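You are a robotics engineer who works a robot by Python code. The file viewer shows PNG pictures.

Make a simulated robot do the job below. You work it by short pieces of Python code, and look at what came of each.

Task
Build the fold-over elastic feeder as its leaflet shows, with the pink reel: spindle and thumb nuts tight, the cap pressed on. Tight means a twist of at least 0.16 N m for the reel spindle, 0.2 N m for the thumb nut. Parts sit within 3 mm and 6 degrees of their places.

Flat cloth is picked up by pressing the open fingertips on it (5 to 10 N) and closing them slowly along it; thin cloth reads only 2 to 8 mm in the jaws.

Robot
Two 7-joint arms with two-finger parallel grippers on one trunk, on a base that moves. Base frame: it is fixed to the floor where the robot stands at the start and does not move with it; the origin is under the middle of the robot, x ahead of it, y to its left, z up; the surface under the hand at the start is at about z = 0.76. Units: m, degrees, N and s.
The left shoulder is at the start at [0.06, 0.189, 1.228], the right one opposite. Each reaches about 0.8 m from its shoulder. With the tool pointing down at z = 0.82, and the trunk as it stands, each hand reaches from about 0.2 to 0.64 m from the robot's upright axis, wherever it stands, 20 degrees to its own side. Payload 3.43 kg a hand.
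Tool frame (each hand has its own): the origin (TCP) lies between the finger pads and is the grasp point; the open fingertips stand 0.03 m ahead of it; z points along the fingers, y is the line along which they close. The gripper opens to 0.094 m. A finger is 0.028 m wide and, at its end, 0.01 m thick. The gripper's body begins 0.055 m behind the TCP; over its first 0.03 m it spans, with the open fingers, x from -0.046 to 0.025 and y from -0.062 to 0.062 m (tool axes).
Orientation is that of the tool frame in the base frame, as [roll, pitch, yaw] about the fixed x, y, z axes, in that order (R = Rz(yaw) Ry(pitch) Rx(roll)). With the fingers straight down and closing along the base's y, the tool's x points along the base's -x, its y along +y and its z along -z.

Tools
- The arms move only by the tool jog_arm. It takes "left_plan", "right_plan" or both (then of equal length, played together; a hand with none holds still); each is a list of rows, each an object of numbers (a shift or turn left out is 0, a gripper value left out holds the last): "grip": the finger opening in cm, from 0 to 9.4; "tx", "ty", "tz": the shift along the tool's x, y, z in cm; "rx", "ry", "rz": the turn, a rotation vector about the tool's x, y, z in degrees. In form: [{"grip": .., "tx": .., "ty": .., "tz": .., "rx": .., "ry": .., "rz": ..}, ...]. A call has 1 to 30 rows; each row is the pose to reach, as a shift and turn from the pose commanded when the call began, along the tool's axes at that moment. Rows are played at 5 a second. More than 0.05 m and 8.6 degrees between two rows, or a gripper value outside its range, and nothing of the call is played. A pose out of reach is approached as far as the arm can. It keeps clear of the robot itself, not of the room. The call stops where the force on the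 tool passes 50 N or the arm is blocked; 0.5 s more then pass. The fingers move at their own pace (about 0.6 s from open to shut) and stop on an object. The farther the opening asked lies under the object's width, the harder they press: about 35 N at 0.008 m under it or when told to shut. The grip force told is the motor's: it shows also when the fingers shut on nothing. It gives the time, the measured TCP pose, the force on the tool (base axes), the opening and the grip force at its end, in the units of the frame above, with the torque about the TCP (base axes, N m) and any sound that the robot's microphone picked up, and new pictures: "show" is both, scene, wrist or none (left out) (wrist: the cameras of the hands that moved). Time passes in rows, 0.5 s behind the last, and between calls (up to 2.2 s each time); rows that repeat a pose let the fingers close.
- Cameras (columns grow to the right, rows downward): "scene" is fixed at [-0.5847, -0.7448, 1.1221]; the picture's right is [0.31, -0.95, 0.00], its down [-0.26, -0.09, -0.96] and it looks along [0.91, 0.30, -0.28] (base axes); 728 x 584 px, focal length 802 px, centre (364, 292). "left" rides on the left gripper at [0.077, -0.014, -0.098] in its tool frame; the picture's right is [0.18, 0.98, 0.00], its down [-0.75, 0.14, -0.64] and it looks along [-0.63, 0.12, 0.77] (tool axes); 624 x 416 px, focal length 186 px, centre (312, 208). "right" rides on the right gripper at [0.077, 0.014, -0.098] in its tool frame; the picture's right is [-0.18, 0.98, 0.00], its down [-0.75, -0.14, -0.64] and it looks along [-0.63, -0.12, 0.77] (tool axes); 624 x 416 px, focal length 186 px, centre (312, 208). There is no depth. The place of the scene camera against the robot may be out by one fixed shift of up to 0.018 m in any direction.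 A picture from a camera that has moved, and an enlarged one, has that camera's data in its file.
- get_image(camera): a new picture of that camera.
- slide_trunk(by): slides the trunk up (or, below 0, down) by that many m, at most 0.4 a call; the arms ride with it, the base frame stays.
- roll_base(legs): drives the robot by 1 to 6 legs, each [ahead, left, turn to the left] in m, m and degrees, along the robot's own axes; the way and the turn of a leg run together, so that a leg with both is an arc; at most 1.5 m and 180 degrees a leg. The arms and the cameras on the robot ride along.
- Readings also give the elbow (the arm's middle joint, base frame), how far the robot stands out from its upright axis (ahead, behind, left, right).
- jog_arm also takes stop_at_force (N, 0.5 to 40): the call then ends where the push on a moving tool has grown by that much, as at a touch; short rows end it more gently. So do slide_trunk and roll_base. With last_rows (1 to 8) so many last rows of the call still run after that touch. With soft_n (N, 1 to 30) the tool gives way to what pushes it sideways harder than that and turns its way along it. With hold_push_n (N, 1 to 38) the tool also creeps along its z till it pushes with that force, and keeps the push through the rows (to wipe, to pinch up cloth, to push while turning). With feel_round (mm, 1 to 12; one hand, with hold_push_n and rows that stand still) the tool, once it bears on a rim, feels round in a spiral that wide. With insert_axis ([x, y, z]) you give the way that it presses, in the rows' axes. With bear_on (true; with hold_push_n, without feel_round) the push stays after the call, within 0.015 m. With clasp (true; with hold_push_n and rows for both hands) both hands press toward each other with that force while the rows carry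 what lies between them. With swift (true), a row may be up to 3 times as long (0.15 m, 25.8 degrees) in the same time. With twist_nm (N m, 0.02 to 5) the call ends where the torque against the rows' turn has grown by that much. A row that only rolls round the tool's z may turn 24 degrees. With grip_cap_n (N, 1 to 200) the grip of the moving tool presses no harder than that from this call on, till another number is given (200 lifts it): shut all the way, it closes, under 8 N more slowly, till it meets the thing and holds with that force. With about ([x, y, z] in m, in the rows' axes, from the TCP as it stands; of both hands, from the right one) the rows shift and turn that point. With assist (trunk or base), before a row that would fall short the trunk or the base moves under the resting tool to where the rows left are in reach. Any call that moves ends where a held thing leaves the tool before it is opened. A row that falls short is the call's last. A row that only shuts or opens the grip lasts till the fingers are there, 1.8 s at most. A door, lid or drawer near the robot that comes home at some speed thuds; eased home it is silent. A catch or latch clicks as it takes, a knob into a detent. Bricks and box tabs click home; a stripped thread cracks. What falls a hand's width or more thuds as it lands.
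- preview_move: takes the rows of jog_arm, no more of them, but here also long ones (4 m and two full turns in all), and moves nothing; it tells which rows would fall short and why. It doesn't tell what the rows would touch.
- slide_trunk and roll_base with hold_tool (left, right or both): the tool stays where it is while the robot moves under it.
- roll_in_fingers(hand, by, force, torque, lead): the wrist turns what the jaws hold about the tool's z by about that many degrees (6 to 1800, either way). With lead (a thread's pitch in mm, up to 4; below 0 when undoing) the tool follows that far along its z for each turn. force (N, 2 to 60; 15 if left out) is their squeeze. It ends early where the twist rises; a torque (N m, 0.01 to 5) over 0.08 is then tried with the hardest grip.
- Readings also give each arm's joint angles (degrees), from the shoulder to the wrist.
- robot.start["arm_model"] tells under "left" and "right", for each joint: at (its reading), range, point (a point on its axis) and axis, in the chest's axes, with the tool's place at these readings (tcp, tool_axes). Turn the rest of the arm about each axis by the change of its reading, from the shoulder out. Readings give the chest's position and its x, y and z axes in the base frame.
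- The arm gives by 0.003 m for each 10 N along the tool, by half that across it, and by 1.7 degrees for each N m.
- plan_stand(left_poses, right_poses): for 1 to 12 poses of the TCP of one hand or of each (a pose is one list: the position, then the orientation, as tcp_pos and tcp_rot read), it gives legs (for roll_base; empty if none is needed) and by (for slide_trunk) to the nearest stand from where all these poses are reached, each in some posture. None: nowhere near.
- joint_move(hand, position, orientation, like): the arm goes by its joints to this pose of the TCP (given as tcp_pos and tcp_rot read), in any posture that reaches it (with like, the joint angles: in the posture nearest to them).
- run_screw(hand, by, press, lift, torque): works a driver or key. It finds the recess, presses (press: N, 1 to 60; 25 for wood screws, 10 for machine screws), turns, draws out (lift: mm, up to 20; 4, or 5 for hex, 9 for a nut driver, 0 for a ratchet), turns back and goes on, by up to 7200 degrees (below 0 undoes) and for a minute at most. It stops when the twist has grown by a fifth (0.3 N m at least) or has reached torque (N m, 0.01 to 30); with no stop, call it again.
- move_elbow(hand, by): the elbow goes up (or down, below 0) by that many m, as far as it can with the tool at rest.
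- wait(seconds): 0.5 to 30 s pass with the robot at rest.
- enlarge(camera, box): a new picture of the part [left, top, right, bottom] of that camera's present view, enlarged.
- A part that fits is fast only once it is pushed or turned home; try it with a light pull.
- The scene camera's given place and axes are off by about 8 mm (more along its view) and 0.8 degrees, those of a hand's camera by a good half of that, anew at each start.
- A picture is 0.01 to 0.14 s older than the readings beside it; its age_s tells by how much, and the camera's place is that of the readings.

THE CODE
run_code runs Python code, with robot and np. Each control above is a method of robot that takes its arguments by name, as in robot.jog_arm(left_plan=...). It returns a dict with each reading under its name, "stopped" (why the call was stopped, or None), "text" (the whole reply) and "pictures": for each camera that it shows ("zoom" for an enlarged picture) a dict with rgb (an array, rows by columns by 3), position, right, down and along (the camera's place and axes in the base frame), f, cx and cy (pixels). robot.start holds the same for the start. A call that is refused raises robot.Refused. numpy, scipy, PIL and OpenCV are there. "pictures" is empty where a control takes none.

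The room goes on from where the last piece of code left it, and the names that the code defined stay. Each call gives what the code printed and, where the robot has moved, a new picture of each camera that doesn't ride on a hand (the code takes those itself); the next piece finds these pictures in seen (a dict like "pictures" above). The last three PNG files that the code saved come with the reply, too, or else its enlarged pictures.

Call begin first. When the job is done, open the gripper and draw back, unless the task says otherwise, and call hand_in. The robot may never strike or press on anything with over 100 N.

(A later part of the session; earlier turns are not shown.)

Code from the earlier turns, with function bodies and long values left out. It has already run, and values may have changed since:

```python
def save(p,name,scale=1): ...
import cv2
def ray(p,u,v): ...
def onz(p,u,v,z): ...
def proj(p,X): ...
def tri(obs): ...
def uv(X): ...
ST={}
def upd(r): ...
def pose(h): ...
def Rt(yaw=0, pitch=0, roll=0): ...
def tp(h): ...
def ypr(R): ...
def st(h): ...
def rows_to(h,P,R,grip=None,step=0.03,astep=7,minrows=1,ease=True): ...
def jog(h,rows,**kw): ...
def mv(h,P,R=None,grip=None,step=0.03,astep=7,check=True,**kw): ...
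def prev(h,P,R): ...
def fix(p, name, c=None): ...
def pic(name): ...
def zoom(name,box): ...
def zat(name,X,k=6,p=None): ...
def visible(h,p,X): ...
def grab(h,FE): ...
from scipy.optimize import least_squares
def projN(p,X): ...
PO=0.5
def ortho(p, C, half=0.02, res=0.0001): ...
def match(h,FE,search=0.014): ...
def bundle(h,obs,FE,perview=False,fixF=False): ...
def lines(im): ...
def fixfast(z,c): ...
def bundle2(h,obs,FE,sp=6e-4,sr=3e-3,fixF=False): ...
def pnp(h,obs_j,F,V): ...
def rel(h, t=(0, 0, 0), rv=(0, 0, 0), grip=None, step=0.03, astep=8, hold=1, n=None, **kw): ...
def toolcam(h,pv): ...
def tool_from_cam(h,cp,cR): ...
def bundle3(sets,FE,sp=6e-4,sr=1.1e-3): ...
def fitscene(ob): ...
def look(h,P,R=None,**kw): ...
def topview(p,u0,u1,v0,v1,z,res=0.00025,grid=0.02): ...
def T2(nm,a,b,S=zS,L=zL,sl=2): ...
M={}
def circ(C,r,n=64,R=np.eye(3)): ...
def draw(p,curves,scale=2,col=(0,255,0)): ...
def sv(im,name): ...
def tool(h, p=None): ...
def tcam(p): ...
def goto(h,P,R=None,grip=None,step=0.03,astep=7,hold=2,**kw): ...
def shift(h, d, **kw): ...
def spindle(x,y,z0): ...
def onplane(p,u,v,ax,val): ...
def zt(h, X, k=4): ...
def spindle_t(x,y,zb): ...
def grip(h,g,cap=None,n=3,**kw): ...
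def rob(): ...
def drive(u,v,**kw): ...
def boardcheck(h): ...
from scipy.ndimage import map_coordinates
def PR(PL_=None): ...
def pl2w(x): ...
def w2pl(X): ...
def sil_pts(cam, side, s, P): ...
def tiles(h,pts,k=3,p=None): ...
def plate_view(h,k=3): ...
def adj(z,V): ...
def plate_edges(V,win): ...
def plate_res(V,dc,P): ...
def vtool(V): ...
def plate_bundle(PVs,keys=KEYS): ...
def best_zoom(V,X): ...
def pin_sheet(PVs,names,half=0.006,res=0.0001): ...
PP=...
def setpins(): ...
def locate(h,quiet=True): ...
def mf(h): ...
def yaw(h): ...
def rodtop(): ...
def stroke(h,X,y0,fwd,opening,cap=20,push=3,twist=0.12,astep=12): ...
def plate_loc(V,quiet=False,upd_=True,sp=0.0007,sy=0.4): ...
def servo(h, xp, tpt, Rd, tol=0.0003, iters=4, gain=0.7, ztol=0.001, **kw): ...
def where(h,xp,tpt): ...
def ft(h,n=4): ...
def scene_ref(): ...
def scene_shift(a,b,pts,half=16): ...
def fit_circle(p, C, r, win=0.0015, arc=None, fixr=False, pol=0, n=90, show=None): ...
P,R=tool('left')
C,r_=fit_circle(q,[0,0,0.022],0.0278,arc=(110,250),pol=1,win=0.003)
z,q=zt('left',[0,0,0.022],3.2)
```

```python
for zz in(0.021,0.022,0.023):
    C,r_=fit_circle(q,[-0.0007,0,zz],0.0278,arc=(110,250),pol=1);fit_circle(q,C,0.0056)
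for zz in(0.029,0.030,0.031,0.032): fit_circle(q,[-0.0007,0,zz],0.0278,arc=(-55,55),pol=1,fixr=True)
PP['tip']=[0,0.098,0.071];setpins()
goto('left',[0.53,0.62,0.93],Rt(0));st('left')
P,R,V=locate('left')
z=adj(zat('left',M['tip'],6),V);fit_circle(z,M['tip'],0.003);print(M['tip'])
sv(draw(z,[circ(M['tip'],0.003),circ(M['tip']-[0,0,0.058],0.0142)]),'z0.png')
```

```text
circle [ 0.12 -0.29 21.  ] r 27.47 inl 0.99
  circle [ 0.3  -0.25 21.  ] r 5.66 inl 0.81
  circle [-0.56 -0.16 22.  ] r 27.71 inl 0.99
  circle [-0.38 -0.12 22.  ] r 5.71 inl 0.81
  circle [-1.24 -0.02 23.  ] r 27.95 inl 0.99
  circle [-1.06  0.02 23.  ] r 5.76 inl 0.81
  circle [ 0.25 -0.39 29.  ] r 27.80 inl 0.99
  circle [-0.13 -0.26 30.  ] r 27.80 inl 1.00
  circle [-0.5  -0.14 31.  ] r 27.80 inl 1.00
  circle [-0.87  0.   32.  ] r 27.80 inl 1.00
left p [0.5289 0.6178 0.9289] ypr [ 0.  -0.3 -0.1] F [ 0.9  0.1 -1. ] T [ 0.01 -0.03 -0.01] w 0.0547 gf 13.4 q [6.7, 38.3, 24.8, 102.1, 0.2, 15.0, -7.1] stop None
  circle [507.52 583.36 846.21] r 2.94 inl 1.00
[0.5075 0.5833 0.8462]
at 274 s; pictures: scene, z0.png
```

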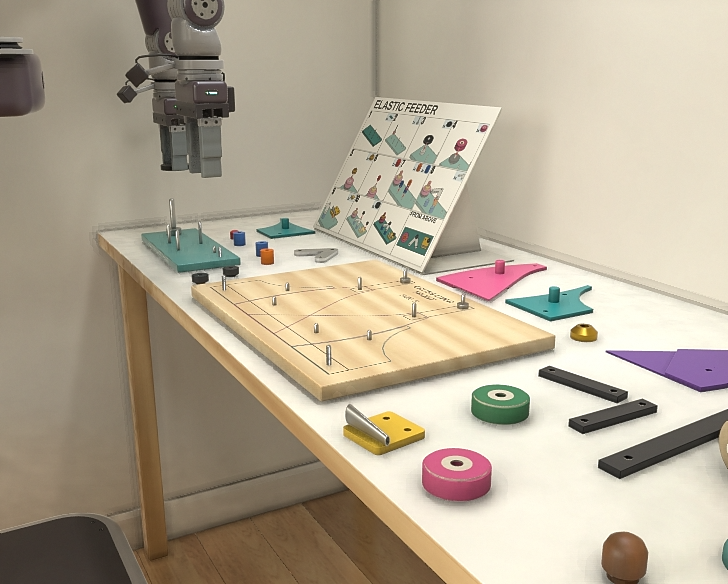

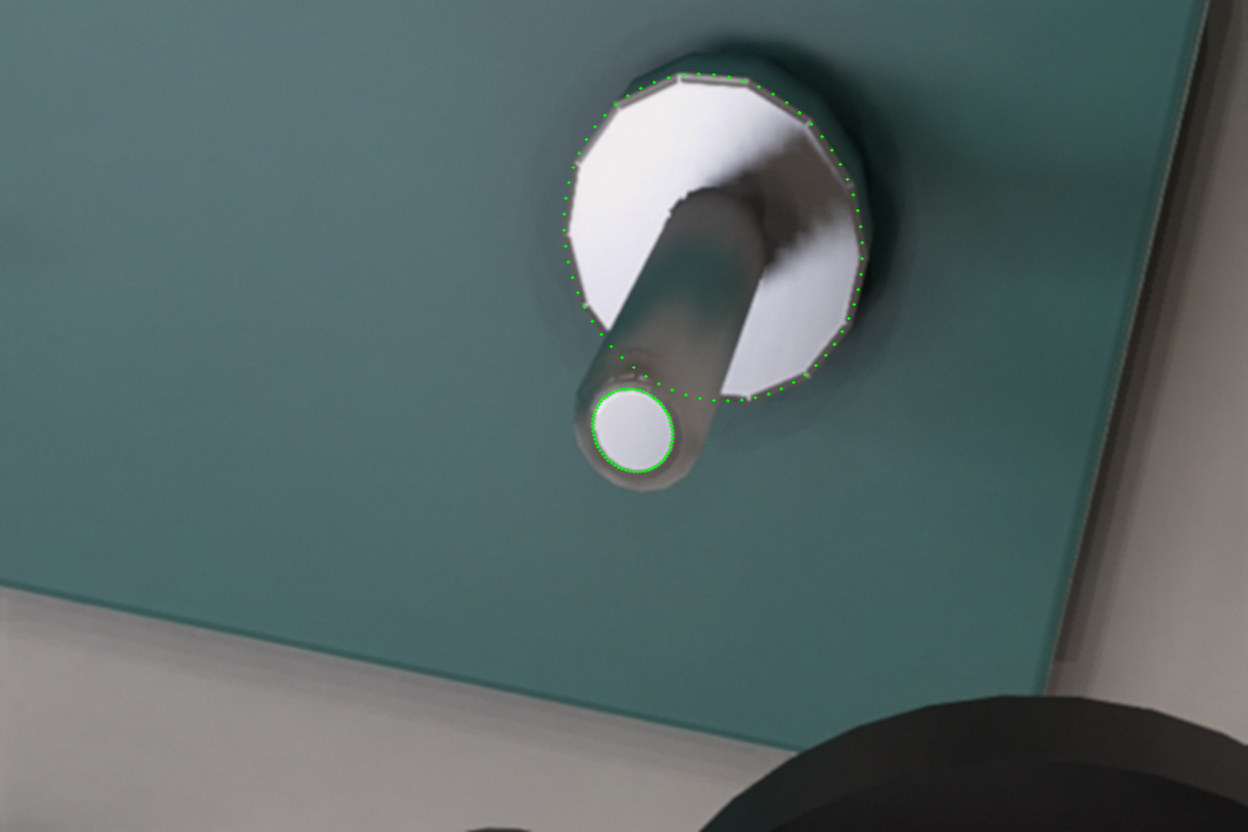

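```python
tpt=[-0.0007,-0.0001,0.0313]
goto('left',M['tip']+[0,0,0.0313+0.012],Rt(0),step=0.012)
servo('left',np.array(PP['tip'])+[0,0,0.003],tpt,Rt(0))
r=rel('left',[0,0,0.013],step=0.001,hold=2,stop_at_force=3);st('left')
P,R,V=where('left',PP['tip'],tpt)
z,q=zt('left',[0,0,0.022],3.2);save(z,'z0.png',1.5)
```

```text
err mm [-0.39 -0.95 -8.36] rot [0.22 0.45 0.09] n [90, 62, 40, 26] mad 0.025 yaw -1.83
  err mm [-1.1  -0.08 -0.75] rot [ 0.07 -0.09  0.05] n [90, 62, 40, 25] mad 0.028 yaw -1.86
  err mm [ 0.09 -0.29  0.15] rot [ 0.11 -0.    0.06] n [90, 60, 40, 25] mad 0.027 yaw -1.82
  err mm [ 0.07 -0.29  0.14] rot [0.1  0.03 0.07] n [90, 60, 40, 25] mad 0.031 yaw -1.81
left p [0.5071 0.5831 0.8667] ypr [ 0.1 -0.2  0.1] F [-0.9 -0.5 -0.4] T [ 0.02  0.06 -0.02] w 0.0547 gf 13.6 q [1.1, 45.8, 29.6, 99.6, -1.1, 5.0, -0.2] stop None
  part - target mm [  0.27   0.14 -11.  ] ypr [0.07 0.07 0.08] mad 0.028 plate 0.5047 0.4846 -1.80
at 281 s; pictures: scene, z0.png
```

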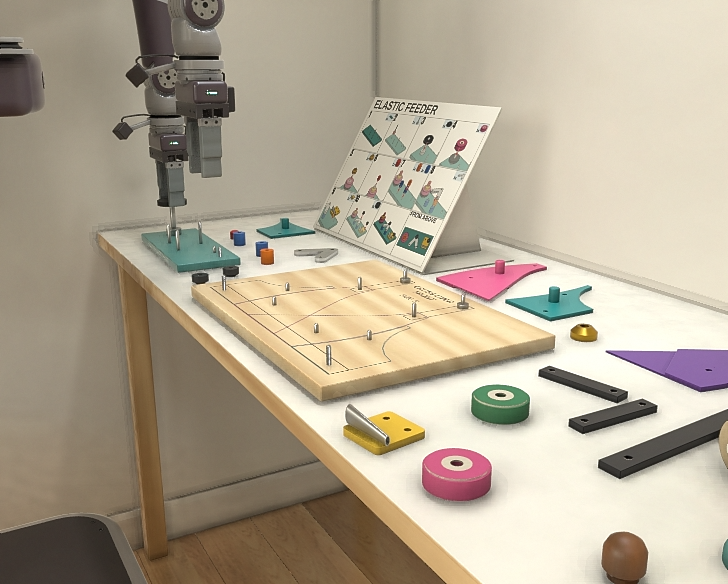

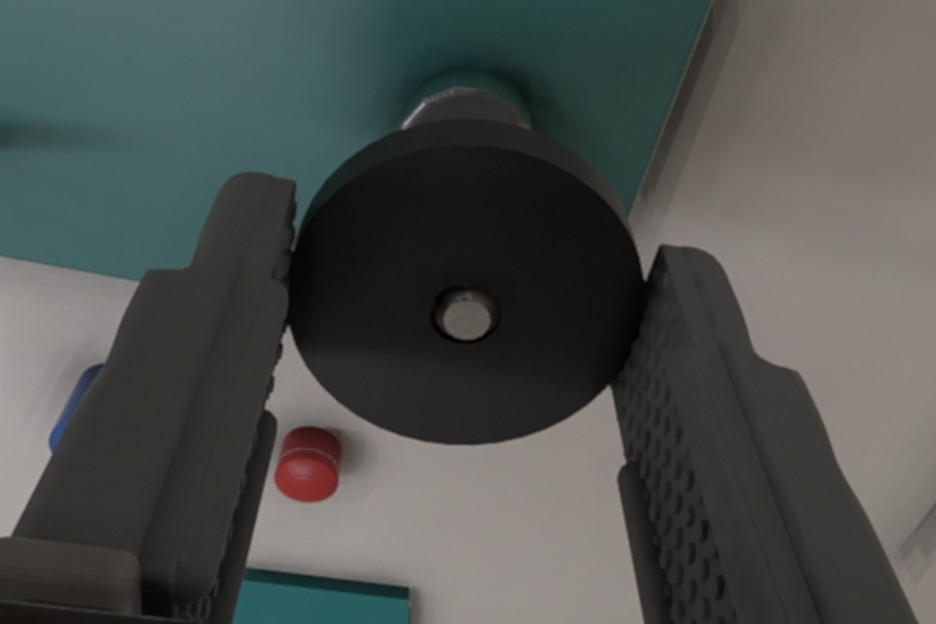

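```python
r=rel('left',[0,0,0.024],step=0.0015,hold=2,stop_at_force=4);st('left')
P,R,V=where('left',PP['tip'],tpt)
if not r['stopped']:
    r=rel('left',[0,0,0.026],step=0.001,hold=2,stop_at_force=3);st('left')
    P,R,V=where('left',PP['tip'],tpt)
zS=zoom('scene',[130,180,251,277]);save(zS,'z0.png',1.5)
```

```text
left p [0.5073 0.5832 0.8431] ypr [ 0.1 -0.2  0.1] F [-0.1 -0.1  0.4] T [-0.03  0.04 -0.01] w 0.0547 gf 13.5 q [1.1, 49.7, 30.2, 96.6, -1.6, 3.4, 0.3] stop None
  part - target mm [  0.07   0.52 -33.83] ypr [0.1  0.11 0.06] mad 0.027 plate 0.5048 0.4842 -1.77
  >> stopped in row 26 (left hand): the force on the tool changed by as much as was asked; the commanded pose now lies on the row's line, as far along as the tool got
left p [0.5079 0.5821 0.8202] ypr [ 0.1 -0.2  0.1] F [ 0.8  0.2 -0.9] T [ 0.03 -0.04  0.03] w 0.0547 gf 13.3 q [1.0, 53.9, 31.0, 93.2, -2.5, 2.0, 1.3] stop stopped in row 26 (left hand): the force on the tool changed by as much as was asked; the commanded pose now lies on the row's line, as far along as the tool got
  part - target mm [ -0.46  -0.19 -58.06] ypr [0.11 0.02 0.07] mad 0.022 plate 0.5049 0.4839 -1.77
at 291 s; pictures: scene, z0.png
```

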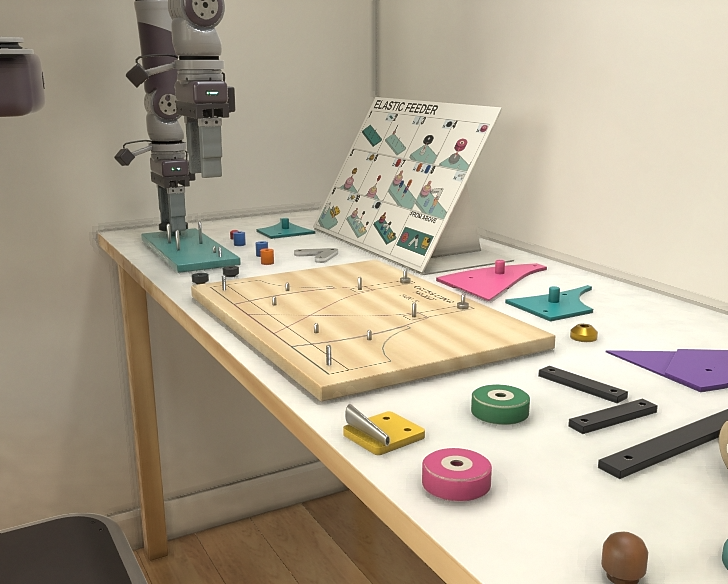

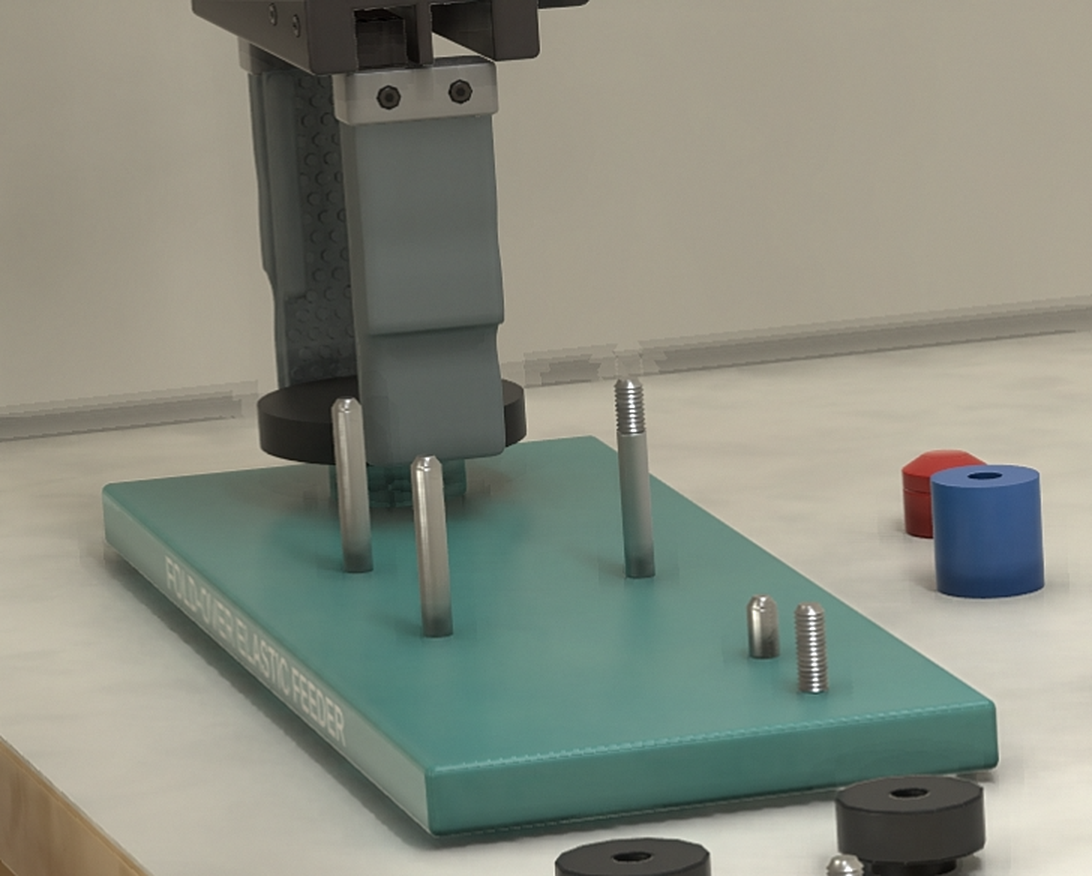

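```python
jog('left',[dict(grip=6.8)]*3)
rel('left',[0,0,-0.11],step=0.02);st('left')
zS=zoom('scene',[130,180,251,277]);save(zS,'z0.png',1.5)
goto('left',[0.47,0.60,1.0],Rt(0));st('left')
drive(0.11,-0.24)
st('left');st('right')
pR=pic('right');save(pR,'r.png',2)
Sp=pic('scene');print('cone',onz(Sp,584,327,0.774),onz(Sp,584,327,0.772))
```

```text
left p [0.5069 0.582  0.9288] ypr [ 0.1 -0.2  0.1] F [ 0.7 -0.2  0.7] T [-0.01 -0.01 -0.01] w 0.0678 gf 0.1 q [0.8, 34.9, 27.8, 106.1, -0.4, 11.3, -0.6] stop None
left p [0.4714 0.6005 1.0016] ypr [ 0.1 -0.2  0.1] F [-0.6 -0.1  0.6] T [-0.02  0.04  0.  ] w 0.0678 gf 0.1 q [4.6, 19.7, 26.1, 118.2, -0.3, 16.1, -4.5] stop None
robot (array([ 0.1053, -0.2503]), -0.10000000000000142) None [0.406, 0.25, 0.263, 0.257]
left p [ 0.4654 -0.036   1.0006] ypr [-0.2 -0.1 -0. ] F [-0.5  0.1  0.5] T [-0.04  0.01  0.01] w 0.0678 gf 0.1 q [4.6, 19.7, 26.1, 118.2, -0.3, 16.1, -4.4] stop None
right p [ 0.4525 -0.4195  0.9705] ypr [ 0.3 -0.1  0.1] F [-0.1  0.1 -0.1] T [ 0.    0.01 -0.01] w 0.0453 gf 0.2 q [-3.6, 15.5, 41.5, 110.2, 0.8, 12.9, 2.5] stop None
cone [ 0.8098 -0.2166  0.774 ] [ 0.8141 -0.2123  0.772 ]
at 299 s; pictures: scene, z0.png, r.png
```

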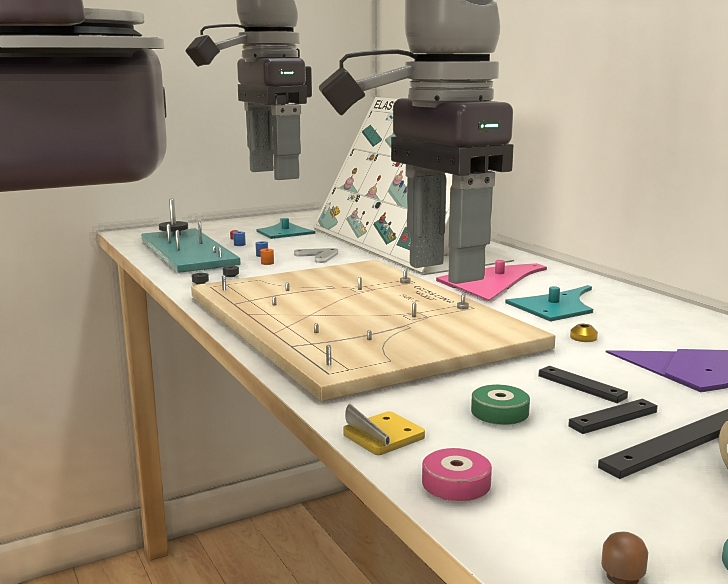

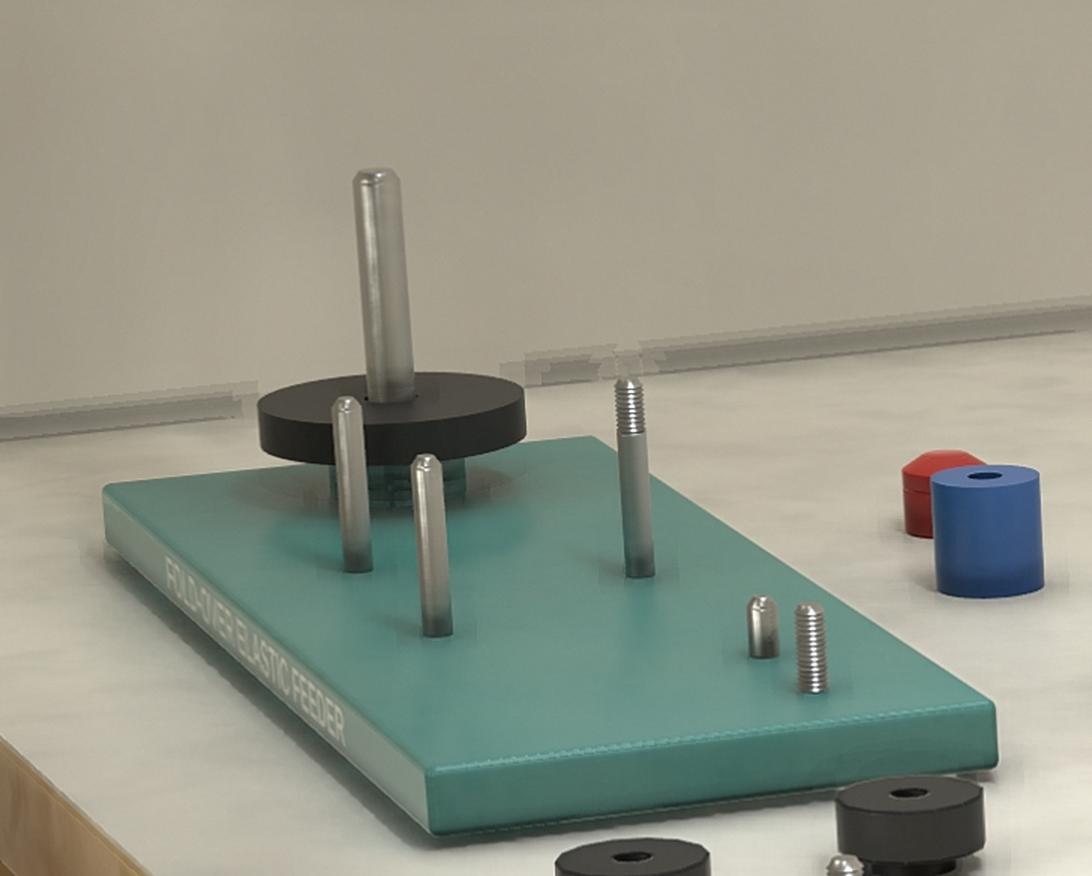

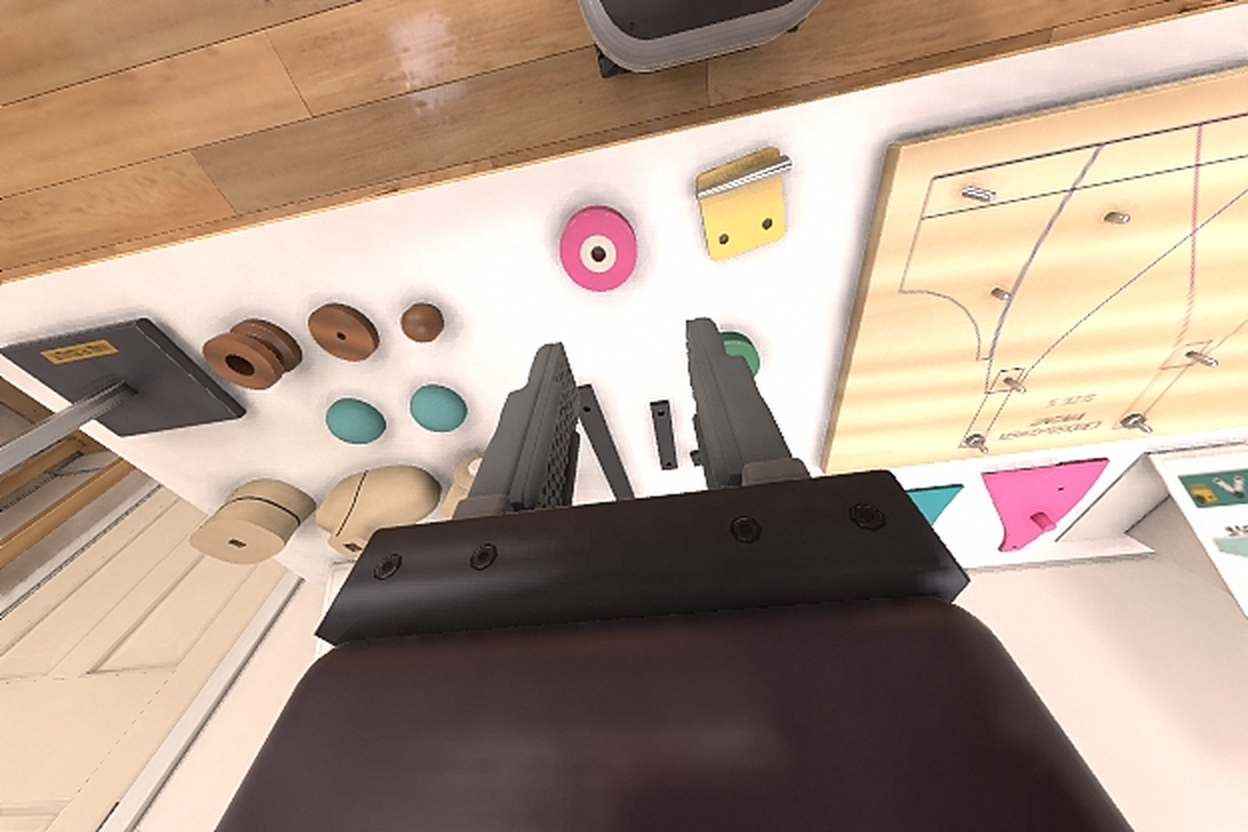

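```python
drive(0.01,-0.25)
goto('right',[0.4546,-0.440,0.90],Rt(0),grip=7.6);st('right')
goto('right',[0.4546,-0.440,0.83],Rt(0),step=0.015,stop_at_force=6);st('right')
P,R=tool('right');z,q=zt('right',[0,0,0.05],2.8);save(z,'z0.png',2)
zz=P[2]-0.780
C,r_=fit_circle(q,[0,0,zz],0.0056,win=0.003);fit_circle(q,C,0.013);
```

```text
robot (array([ 0.0109, -0.2489]), -0.10000000000000142) None [0.404, 0.26, 0.263, 0.258]
right p [ 0.4572 -0.4401  0.8999] ypr [ 0.3 -0.   0.1] F [-0.4 -0.2  0.2] T [-0.   -0.01  0.  ] w 0.0763 gf 0.0 q [0.2, 39.5, 36.1, 85.0, 0.4, 19.4, -1.0] stop None
right p [ 0.4532 -0.4394  0.8297] ypr [-0.2  0.1 -0.1] F [ 0.6 -0.4 -0.4] T [0.01 0.04 0.01] w 0.0763 gf 0.1 q [-0.1, 51.1, 37.8, 77.6, -0.4, 13.4, 0.7] stop None
  circle [-2.27 -1.87 49.6 ] r 5.65 inl 1.00
  circle [-2.28 -1.88 49.6 ] r 13.09 inl 1.00
at 306 s; pictures: scene, z0.png
```

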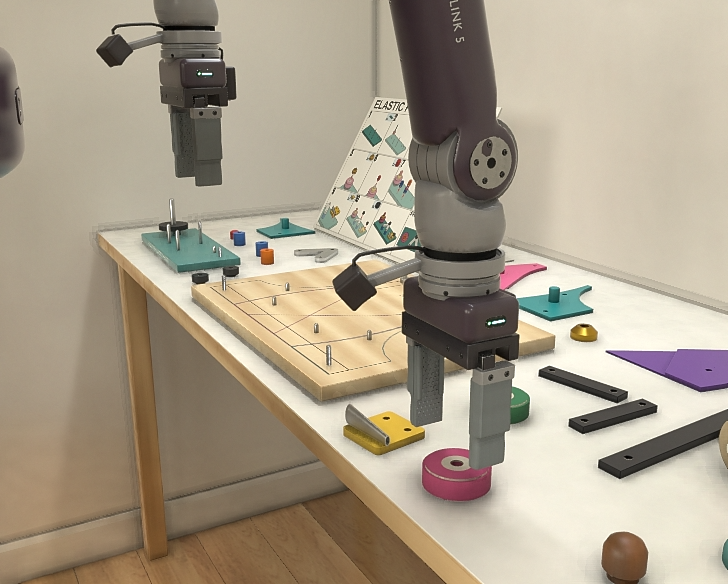

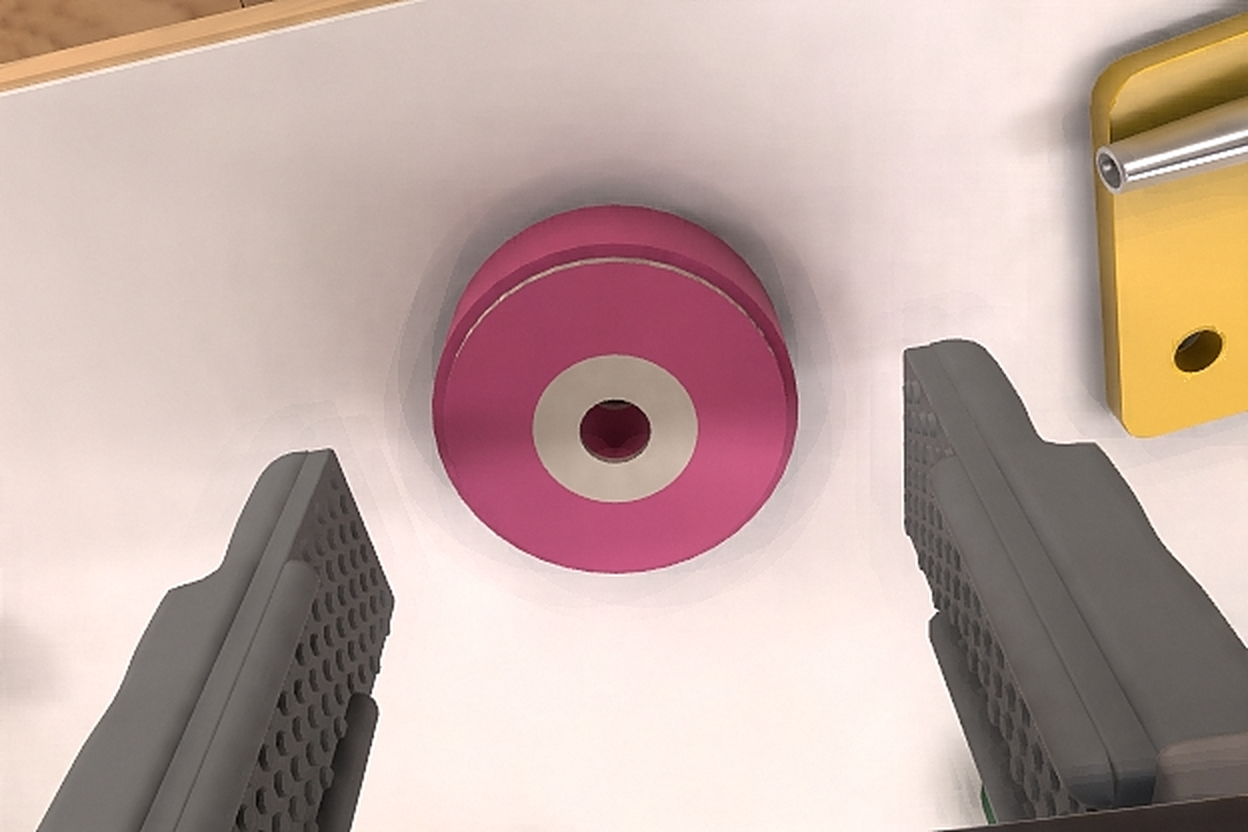

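```python
rel('right',[-0.0015,-0.0016,0.0346],step=0.008,hold=2,stop_at_force=5);st('right')
z,q=zt('right',[0,0,0.014],2.8)
C,r_=fit_circle(q,[0,0,0.014],0.0056,win=0.003);fit_circle(q,C,0.013)
if abs(C[0])<0.002 and abs(C[1])<0.002 and not ST['stopped']:
    grip('right',0,cap=15,n=4)
    rel('right',[0,0,-0.02],step=0.007);st('right')
    rel('right',[0,0,-0.13],step=0.025);st('right')
z,q=zt('right',[0,0,0.014],2.8);save(z,'z0.png',1.5)
for zz in(0.013,0.014,0.015):
    C,r_=fit_circle(q,[0,0,zz],0.0056,win=0.003);fit_circle(q,C,0.013)
```

```text
right p [ 0.4554 -0.4392  0.795 ] ypr [-0.2  0.1 -0.1] F [-0.3  0.3  0.5] T [-0.01 -0.01  0.02] w 0.0763 gf 0.1 q [0.1, 57.7, 37.3, 72.7, -0.4, 12.2, 0.5] stop None
  circle [-0.46 -0.1  14.  ] r 5.58 inl 1.00
  circle [-0.46 -0.11 14.  ] r 12.90 inl 1.00
right p [ 0.4553 -0.4392  0.7955] ypr [-0.2 -0.2 -0.1] F [-0.7  0.7 -0.3] T [-0.01 -0.01 -0.01] w 0.0568 gf 12.5 q [0.1, 57.7, 37.2, 72.6, -0.5, 12.6, 0.5] stop None
right p [ 0.4537 -0.4398  0.8156] ypr [-0.2 -0.2 -0.1] F [ 0.4  0.7 -0.1] T [ 0.01 -0.04 -0.05] w 0.0568 gf 12.5 q [0.1, 53.8, 37.5, 75.5, -0.5, 13.2, 0.6] stop None
right p [ 0.4529 -0.4393  0.9467] ypr [-0.2 -0.2 -0.1] F [-0.3  0.6  0. ] T [ 0.02 -0.04  0.01] w 0.0568 gf 12.2 q [0.0, 31.7, 35.1, 90.0, -0.3, 23.3, 0.4] stop None
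  circle [ 0.1   0.35 13.  ] r 5.53 inl 1.00
  circle [ 0.08  0.35 13.  ] r 12.76 inl 1.00
  circle [-0.6   0.24 14.  ] r 5.58 inl 1.00
  circle [-0.62  0.24 14.  ] r 12.88 inl 1.00
  circle [-1.29  0.13 15.  ] r 5.63 inl 1.00
  circle [-1.32  0.13 15.  ] r 13.00 inl 1.00
at 313 s; pictures: scene, z0.png
```

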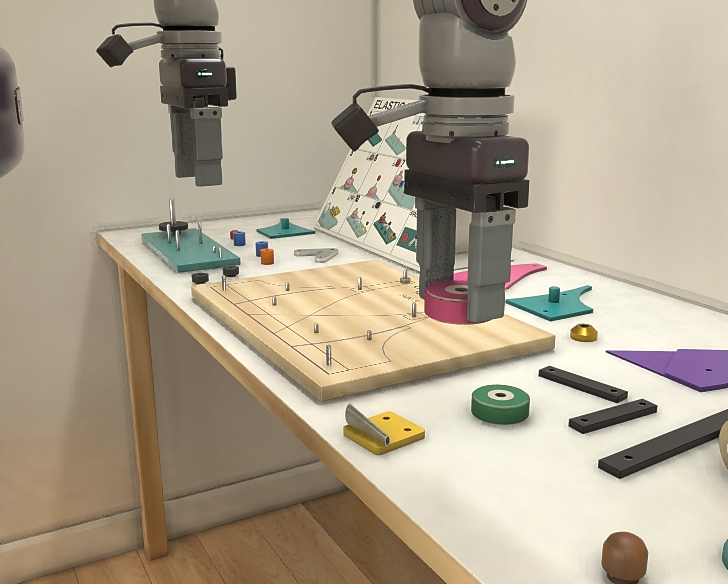

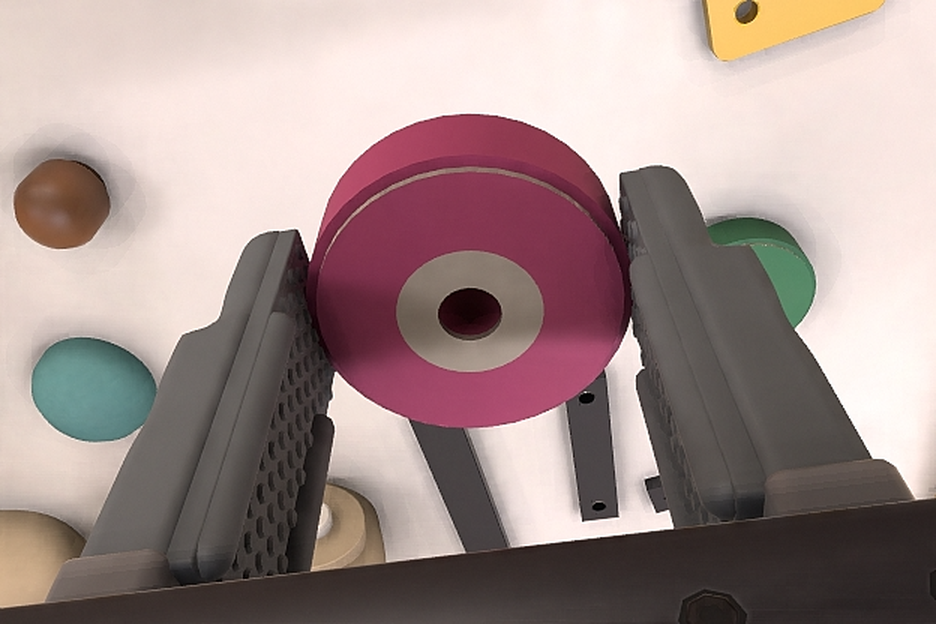

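```python
REEL_T=[-0.0012,0.0001,0.035]
goto('right',[0.35,-0.44,1.0],Rt(0));st('right')
drive(0.215,-0.36);st('left');st('right')
print(prev('left',[0.81,-0.215,0.792],Rt(0)))
```

```text
right p [ 0.3504 -0.4394  0.9973] ypr [-0.1  0.1 -0.2] F [-0.2 -1.   0.2] T [-0.04 -0.03  0.01] w 0.0568 gf 12.1 q [0.1, 9.3, 40.8, 114.1, -0.4, 15.6, 0.4] stop None
robot (array([ 0.214 , -0.3606]), -0.3999999999999986) None [0.405, 0.263, 0.262, 0.263]
left p [ 0.5741 -0.1485  1.001 ] ypr [-0.4 -0.   0.1] F [ 0.8 -0.2  0.3] T [ 0.01 -0.01  0.03] w 0.0678 gf 0.0 q [4.6, 19.6, 26.1, 118.3, -0.3, 16.1, -4.5] stop None
right p [ 0.5492 -0.5525  0.9961] ypr [-0.4  0.2 -0.2] F [ 0.3  0.8 -0.6] T [-0.01 -0.01  0.06] w 0.0568 gf 12.3 q [0.1, 9.3, 40.9, 114.2, -0.4, 15.4, 0.5] stop None
every row is in reach
at 317 s; pictures: scene
```

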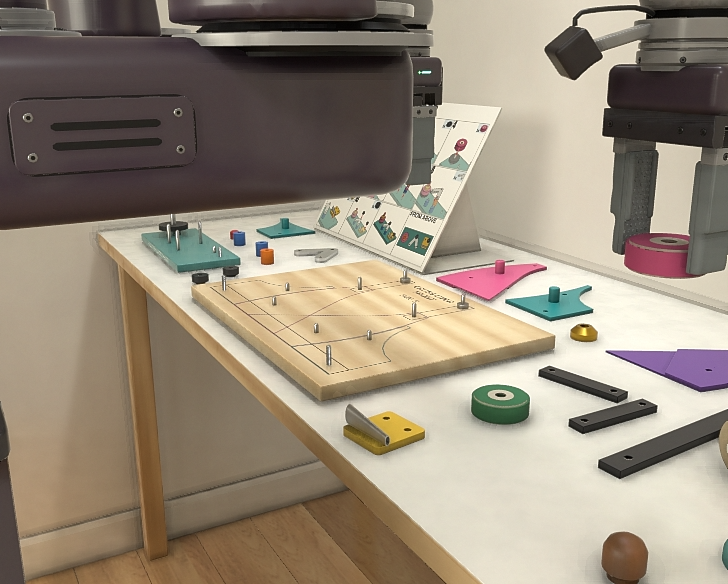

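```python
goto('left',[0.80,-0.215,0.93],Rt(0),grip=5.0);st('left')
goto('left',[0.81,-0.215,0.86],Rt(0),step=0.015,stop_at_force=6);st('left')
pL=pic('left');save(pL,'l.png',1.5)
zC=zat('left',[0.81,-0.215,0.77],6,pL);save(zC,'z0.png',1.5)
zS4=zoom('scene',[540,300,640,360]);save(zS4,'z1.png',1.2)
```

```text
left p [ 0.8007 -0.213   0.9258] ypr [-0.2 -0.3  0.1] F [ 0.2 -0.2 -0.1] T [0.01 0.04 0.  ] w 0.0506 gf 0.1 q [-4.3, 66.4, 7.8, 59.8, -0.1, 46.1, 4.4] stop None
left p [ 0.8096 -0.2153  0.8624] ypr [-0.2 -0.2  0.1] F [ 0.4 -0.1 -0.2] T [0.02 0.02 0.  ] w 0.0506 gf 0.0 q [-4.4, 78.8, 5.9, 49.3, -0.1, 46.0, 4.5] stop None
at 324 s; pictures: scene, l.png, z0.png, z1.png
```

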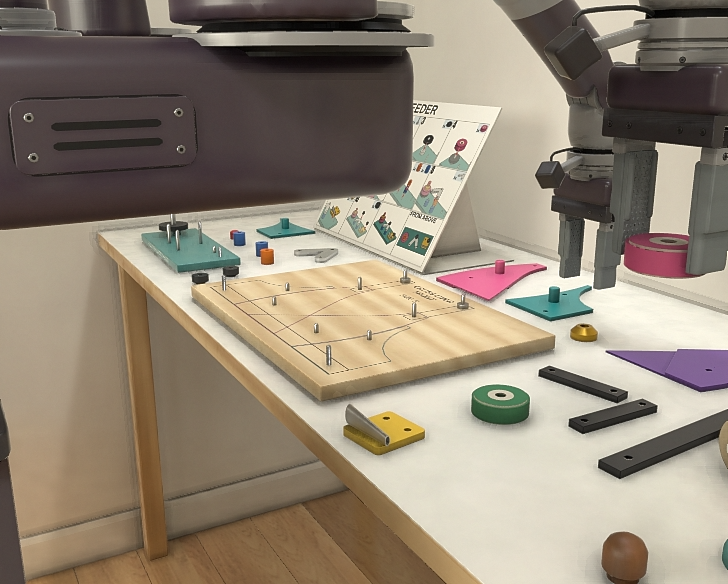

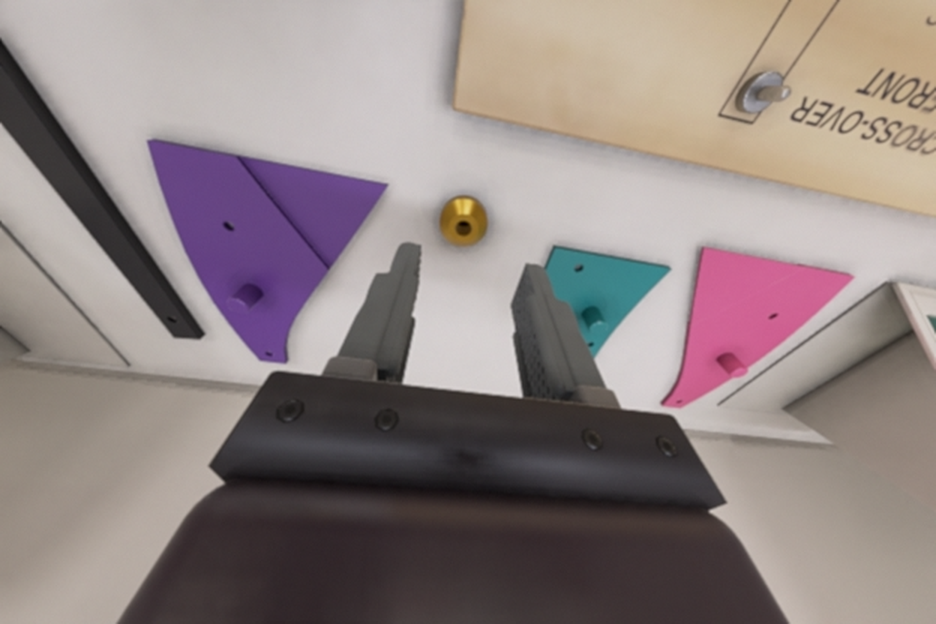

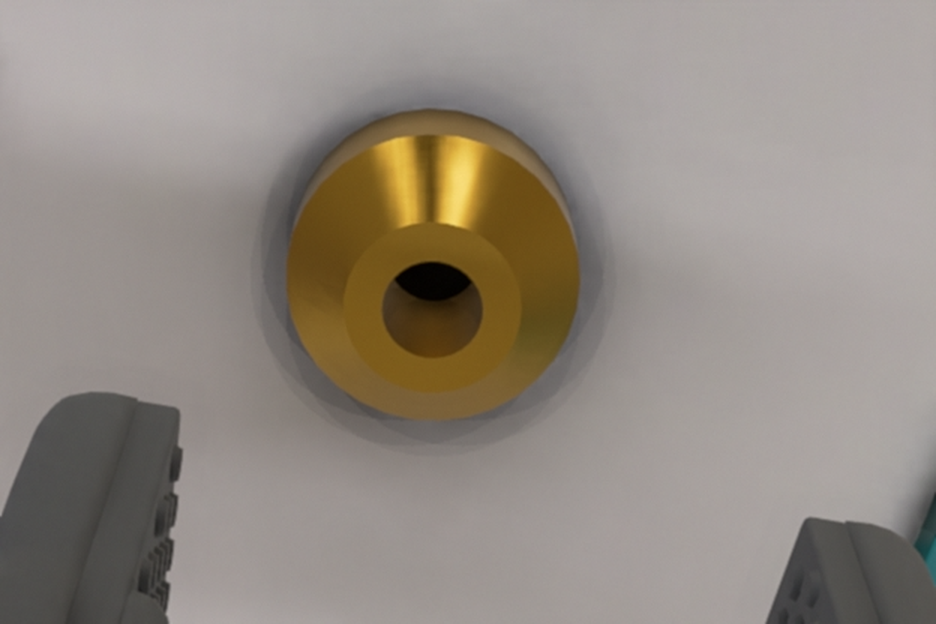

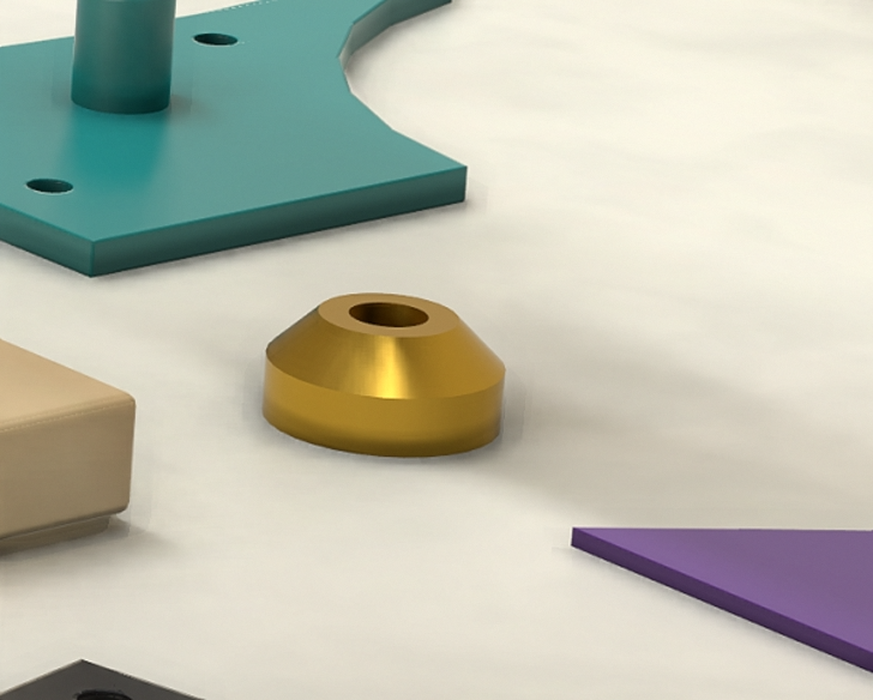

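```python
X,e=tri([(zS4,388/1.2,314/1.2),(zC,433/1.5,310/1.5)]);print(X,e)
C,r_=fit_circle(zC,X,0.0056);fit_circle(zC,C,0.010,win=0.001);fit_circle(zC,[*C[:2],C[2]-0.007],0.017,arc=(-70,70),pol=1)
def cone_m(C): return [circ(C,0.0056),circ(C,0.01),circ(C-[0,0,0.0075],0.017),circ(C-[0,0,0.016],0.017)]
sv(draw(zS4,cone_m(X),1.2),'z1.png')
goto('left',[*C[:2],0.815],Rt(0),step=0.01,stop_at_force=5);st('left')
P,R=tool('left');z,q=zt('left',[0,0,0.04],4)
zz=P[2]-X[2]
Ct,r_=fit_circle(q,[0,0,zz],0.0056,win=0.003);fit_circle(q,Ct,0.010,win=0.001);save(z,'z0.png',1.5)
```

```text
[ 0.8075 -0.2197  0.777 ] [array([ 1.2, -0.3]), array([ 0.9, -0.9])]
  circle [ 807.85 -219.89  776.95] r 5.59 inl 1.00
  circle [ 807.79 -219.91  776.95] r 9.90 inl 1.00
  circle [ 808.33 -220.3   769.95] r 16.88 inl 0.50
left p [ 0.8076 -0.2186  0.8156] ypr [ 0.4  0.2 -0.2] F [-0.2 -0.2 -0.2] T [-0.01 -0.01  0.01] w 0.0506 gf 0.1 q [-4.7, 87.5, 4.6, 42.6, 0.2, 45.0, 5.2] stop None
  circle [-0.13 -0.01 38.55] r 5.55 inl 1.00
  circle [-0.04 -0.01 38.55] r 9.84 inl 0.99
at 326 s; pictures: scene, z1.png, z0.png
```

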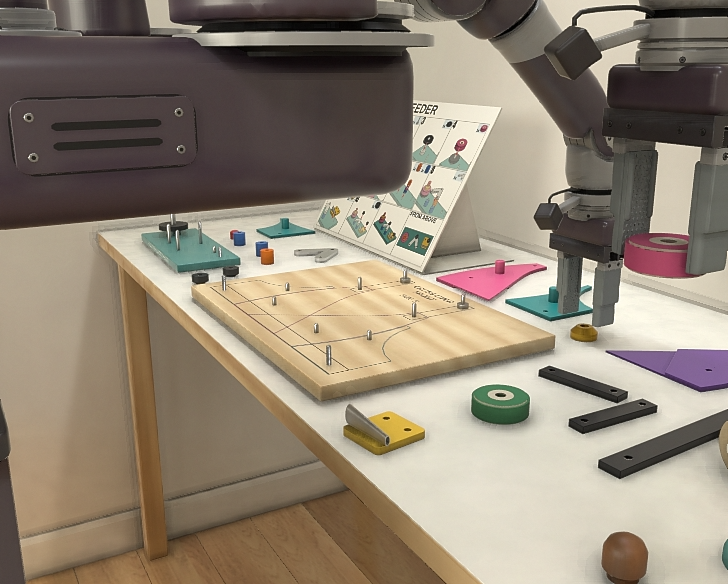

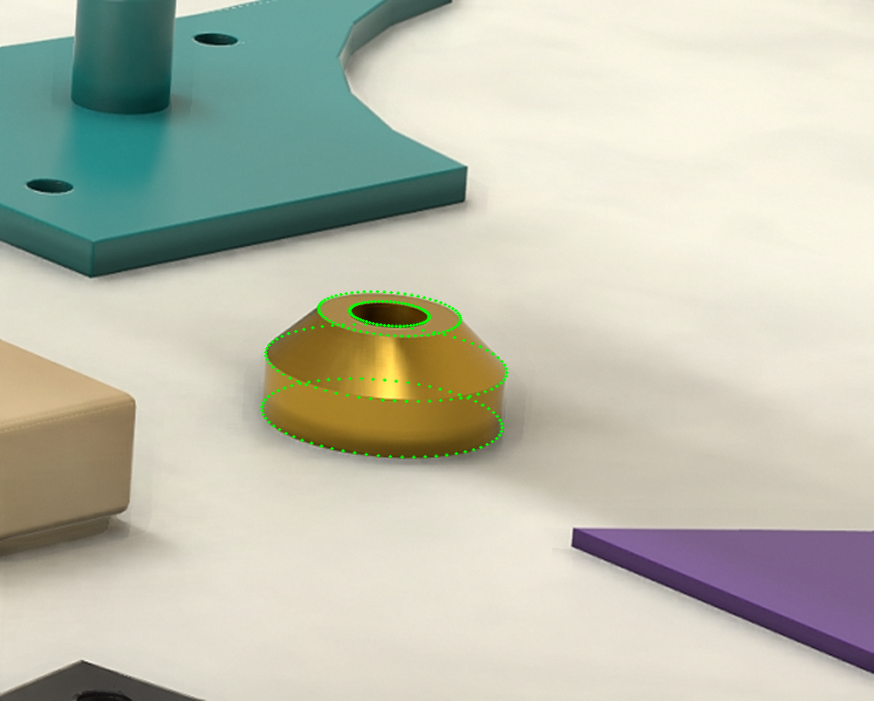

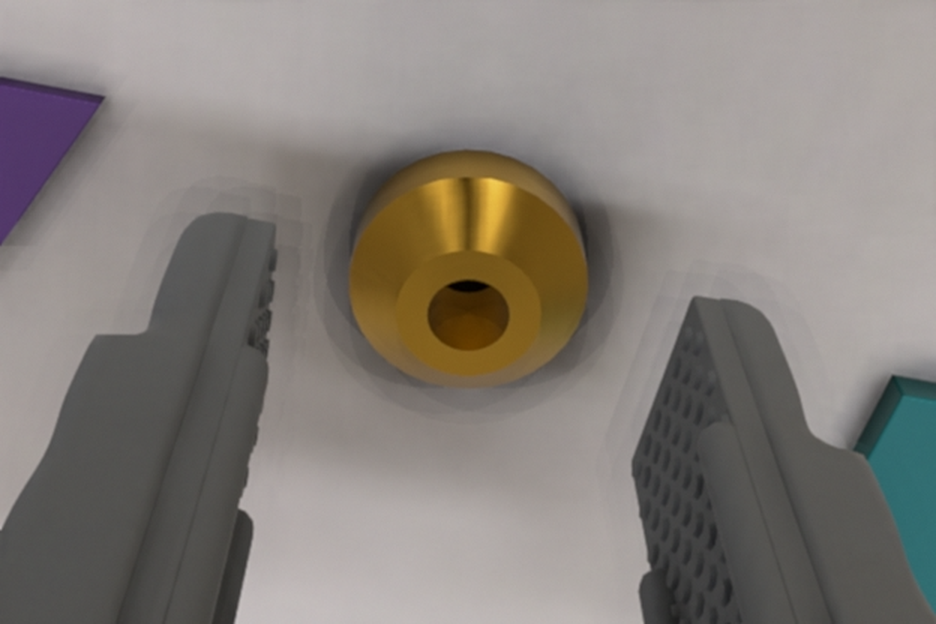

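```python
rel('left',[-0.0004,0,0.0237],step=0.005,hold=2,stop_at_force=4);st('left')
z,q=zt('left',[0,0,0.016],4)
C,r_=fit_circle(q,[0,0,0.0155],0.0056,win=0.003);fit_circle(q,C,0.010,win=0.001)
if abs(C[0])<0.002 and abs(C[1])<0.002 and not ST['stopped']:
    grip('left',0,cap=15,n=4)
    rel('left',[0,0,-0.02],step=0.007);st('left')
    rel('left',[0,0,-0.12],step=0.025);st('left')
z,q=zt('left',[0,0,0.02],4);save(z,'z0.png',1.5)
for zz in(0.0145,0.0155,0.0165):
    C,r_=fit_circle(q,[0,0,zz],0.0056,win=0.002);fit_circle(q,C,0.010,win=0.001)
```

```text
left p [ 0.8072 -0.2183  0.7913] ypr [ 0.4  0.2 -0.2] F [-0.6  0.8 -0.9] T [ 0.02 -0.02 -0.01] w 0.0506 gf 0.0 q [-4.7, 94.0, 2.4, 36.9, 0.2, 46.4, 5.2] stop None
  circle [-1.    0.25 15.5 ] r 5.63 inl 1.00
  circle [-0.95  0.26 15.5 ] r 9.95 inl 1.00
left p [ 0.8079 -0.2198  0.7929] ypr [ 0.3  0.1 -0.2] F [-0.8  0.4  0.1] T [ 0.    0.   -0.07] w 0.0335 gf 13.6 q [-4.7, 94.5, 2.0, 36.3, 0.2, 47.1, 5.3] stop None
left p [ 0.8093 -0.2199  0.8111] ypr [ 0.3  0.1 -0.2] F [ 0.2 -0.1 -0.8] T [0.   0.   0.01] w 0.0335 gf 14.0 q [-4.8, 88.9, 4.1, 41.1, 0.2, 45.8, 5.3] stop None
left p [ 0.8065 -0.2203  0.9334] ypr [ 0.3 -0.  -0.2] F [-0.2 -0.6 -1.9] T [ 0.03 -0.01 -0.01] w 0.0335 gf 14.3 q [-4.8, 66.6, 7.7, 57.4, 0.1, 48.2, 5.3] stop None
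  circle [ 0.72 -0.32 14.5 ] r 5.56 inl 0.90
  circle [ 0.79 -0.33 14.5 ] r 9.84 inl 0.98
  circle [ 0.   -0.18 15.5 ] r 5.61 inl 0.89
  circle [ 0.08 -0.19 15.5 ] r 9.93 inl 0.98
  circle [-0.71 -0.04 16.5 ] r 5.66 inl 0.89
  circle [-0.63 -0.05 16.5 ] r 10.02 inl 0.98
at 332 s; pictures: scene, z0.png
```

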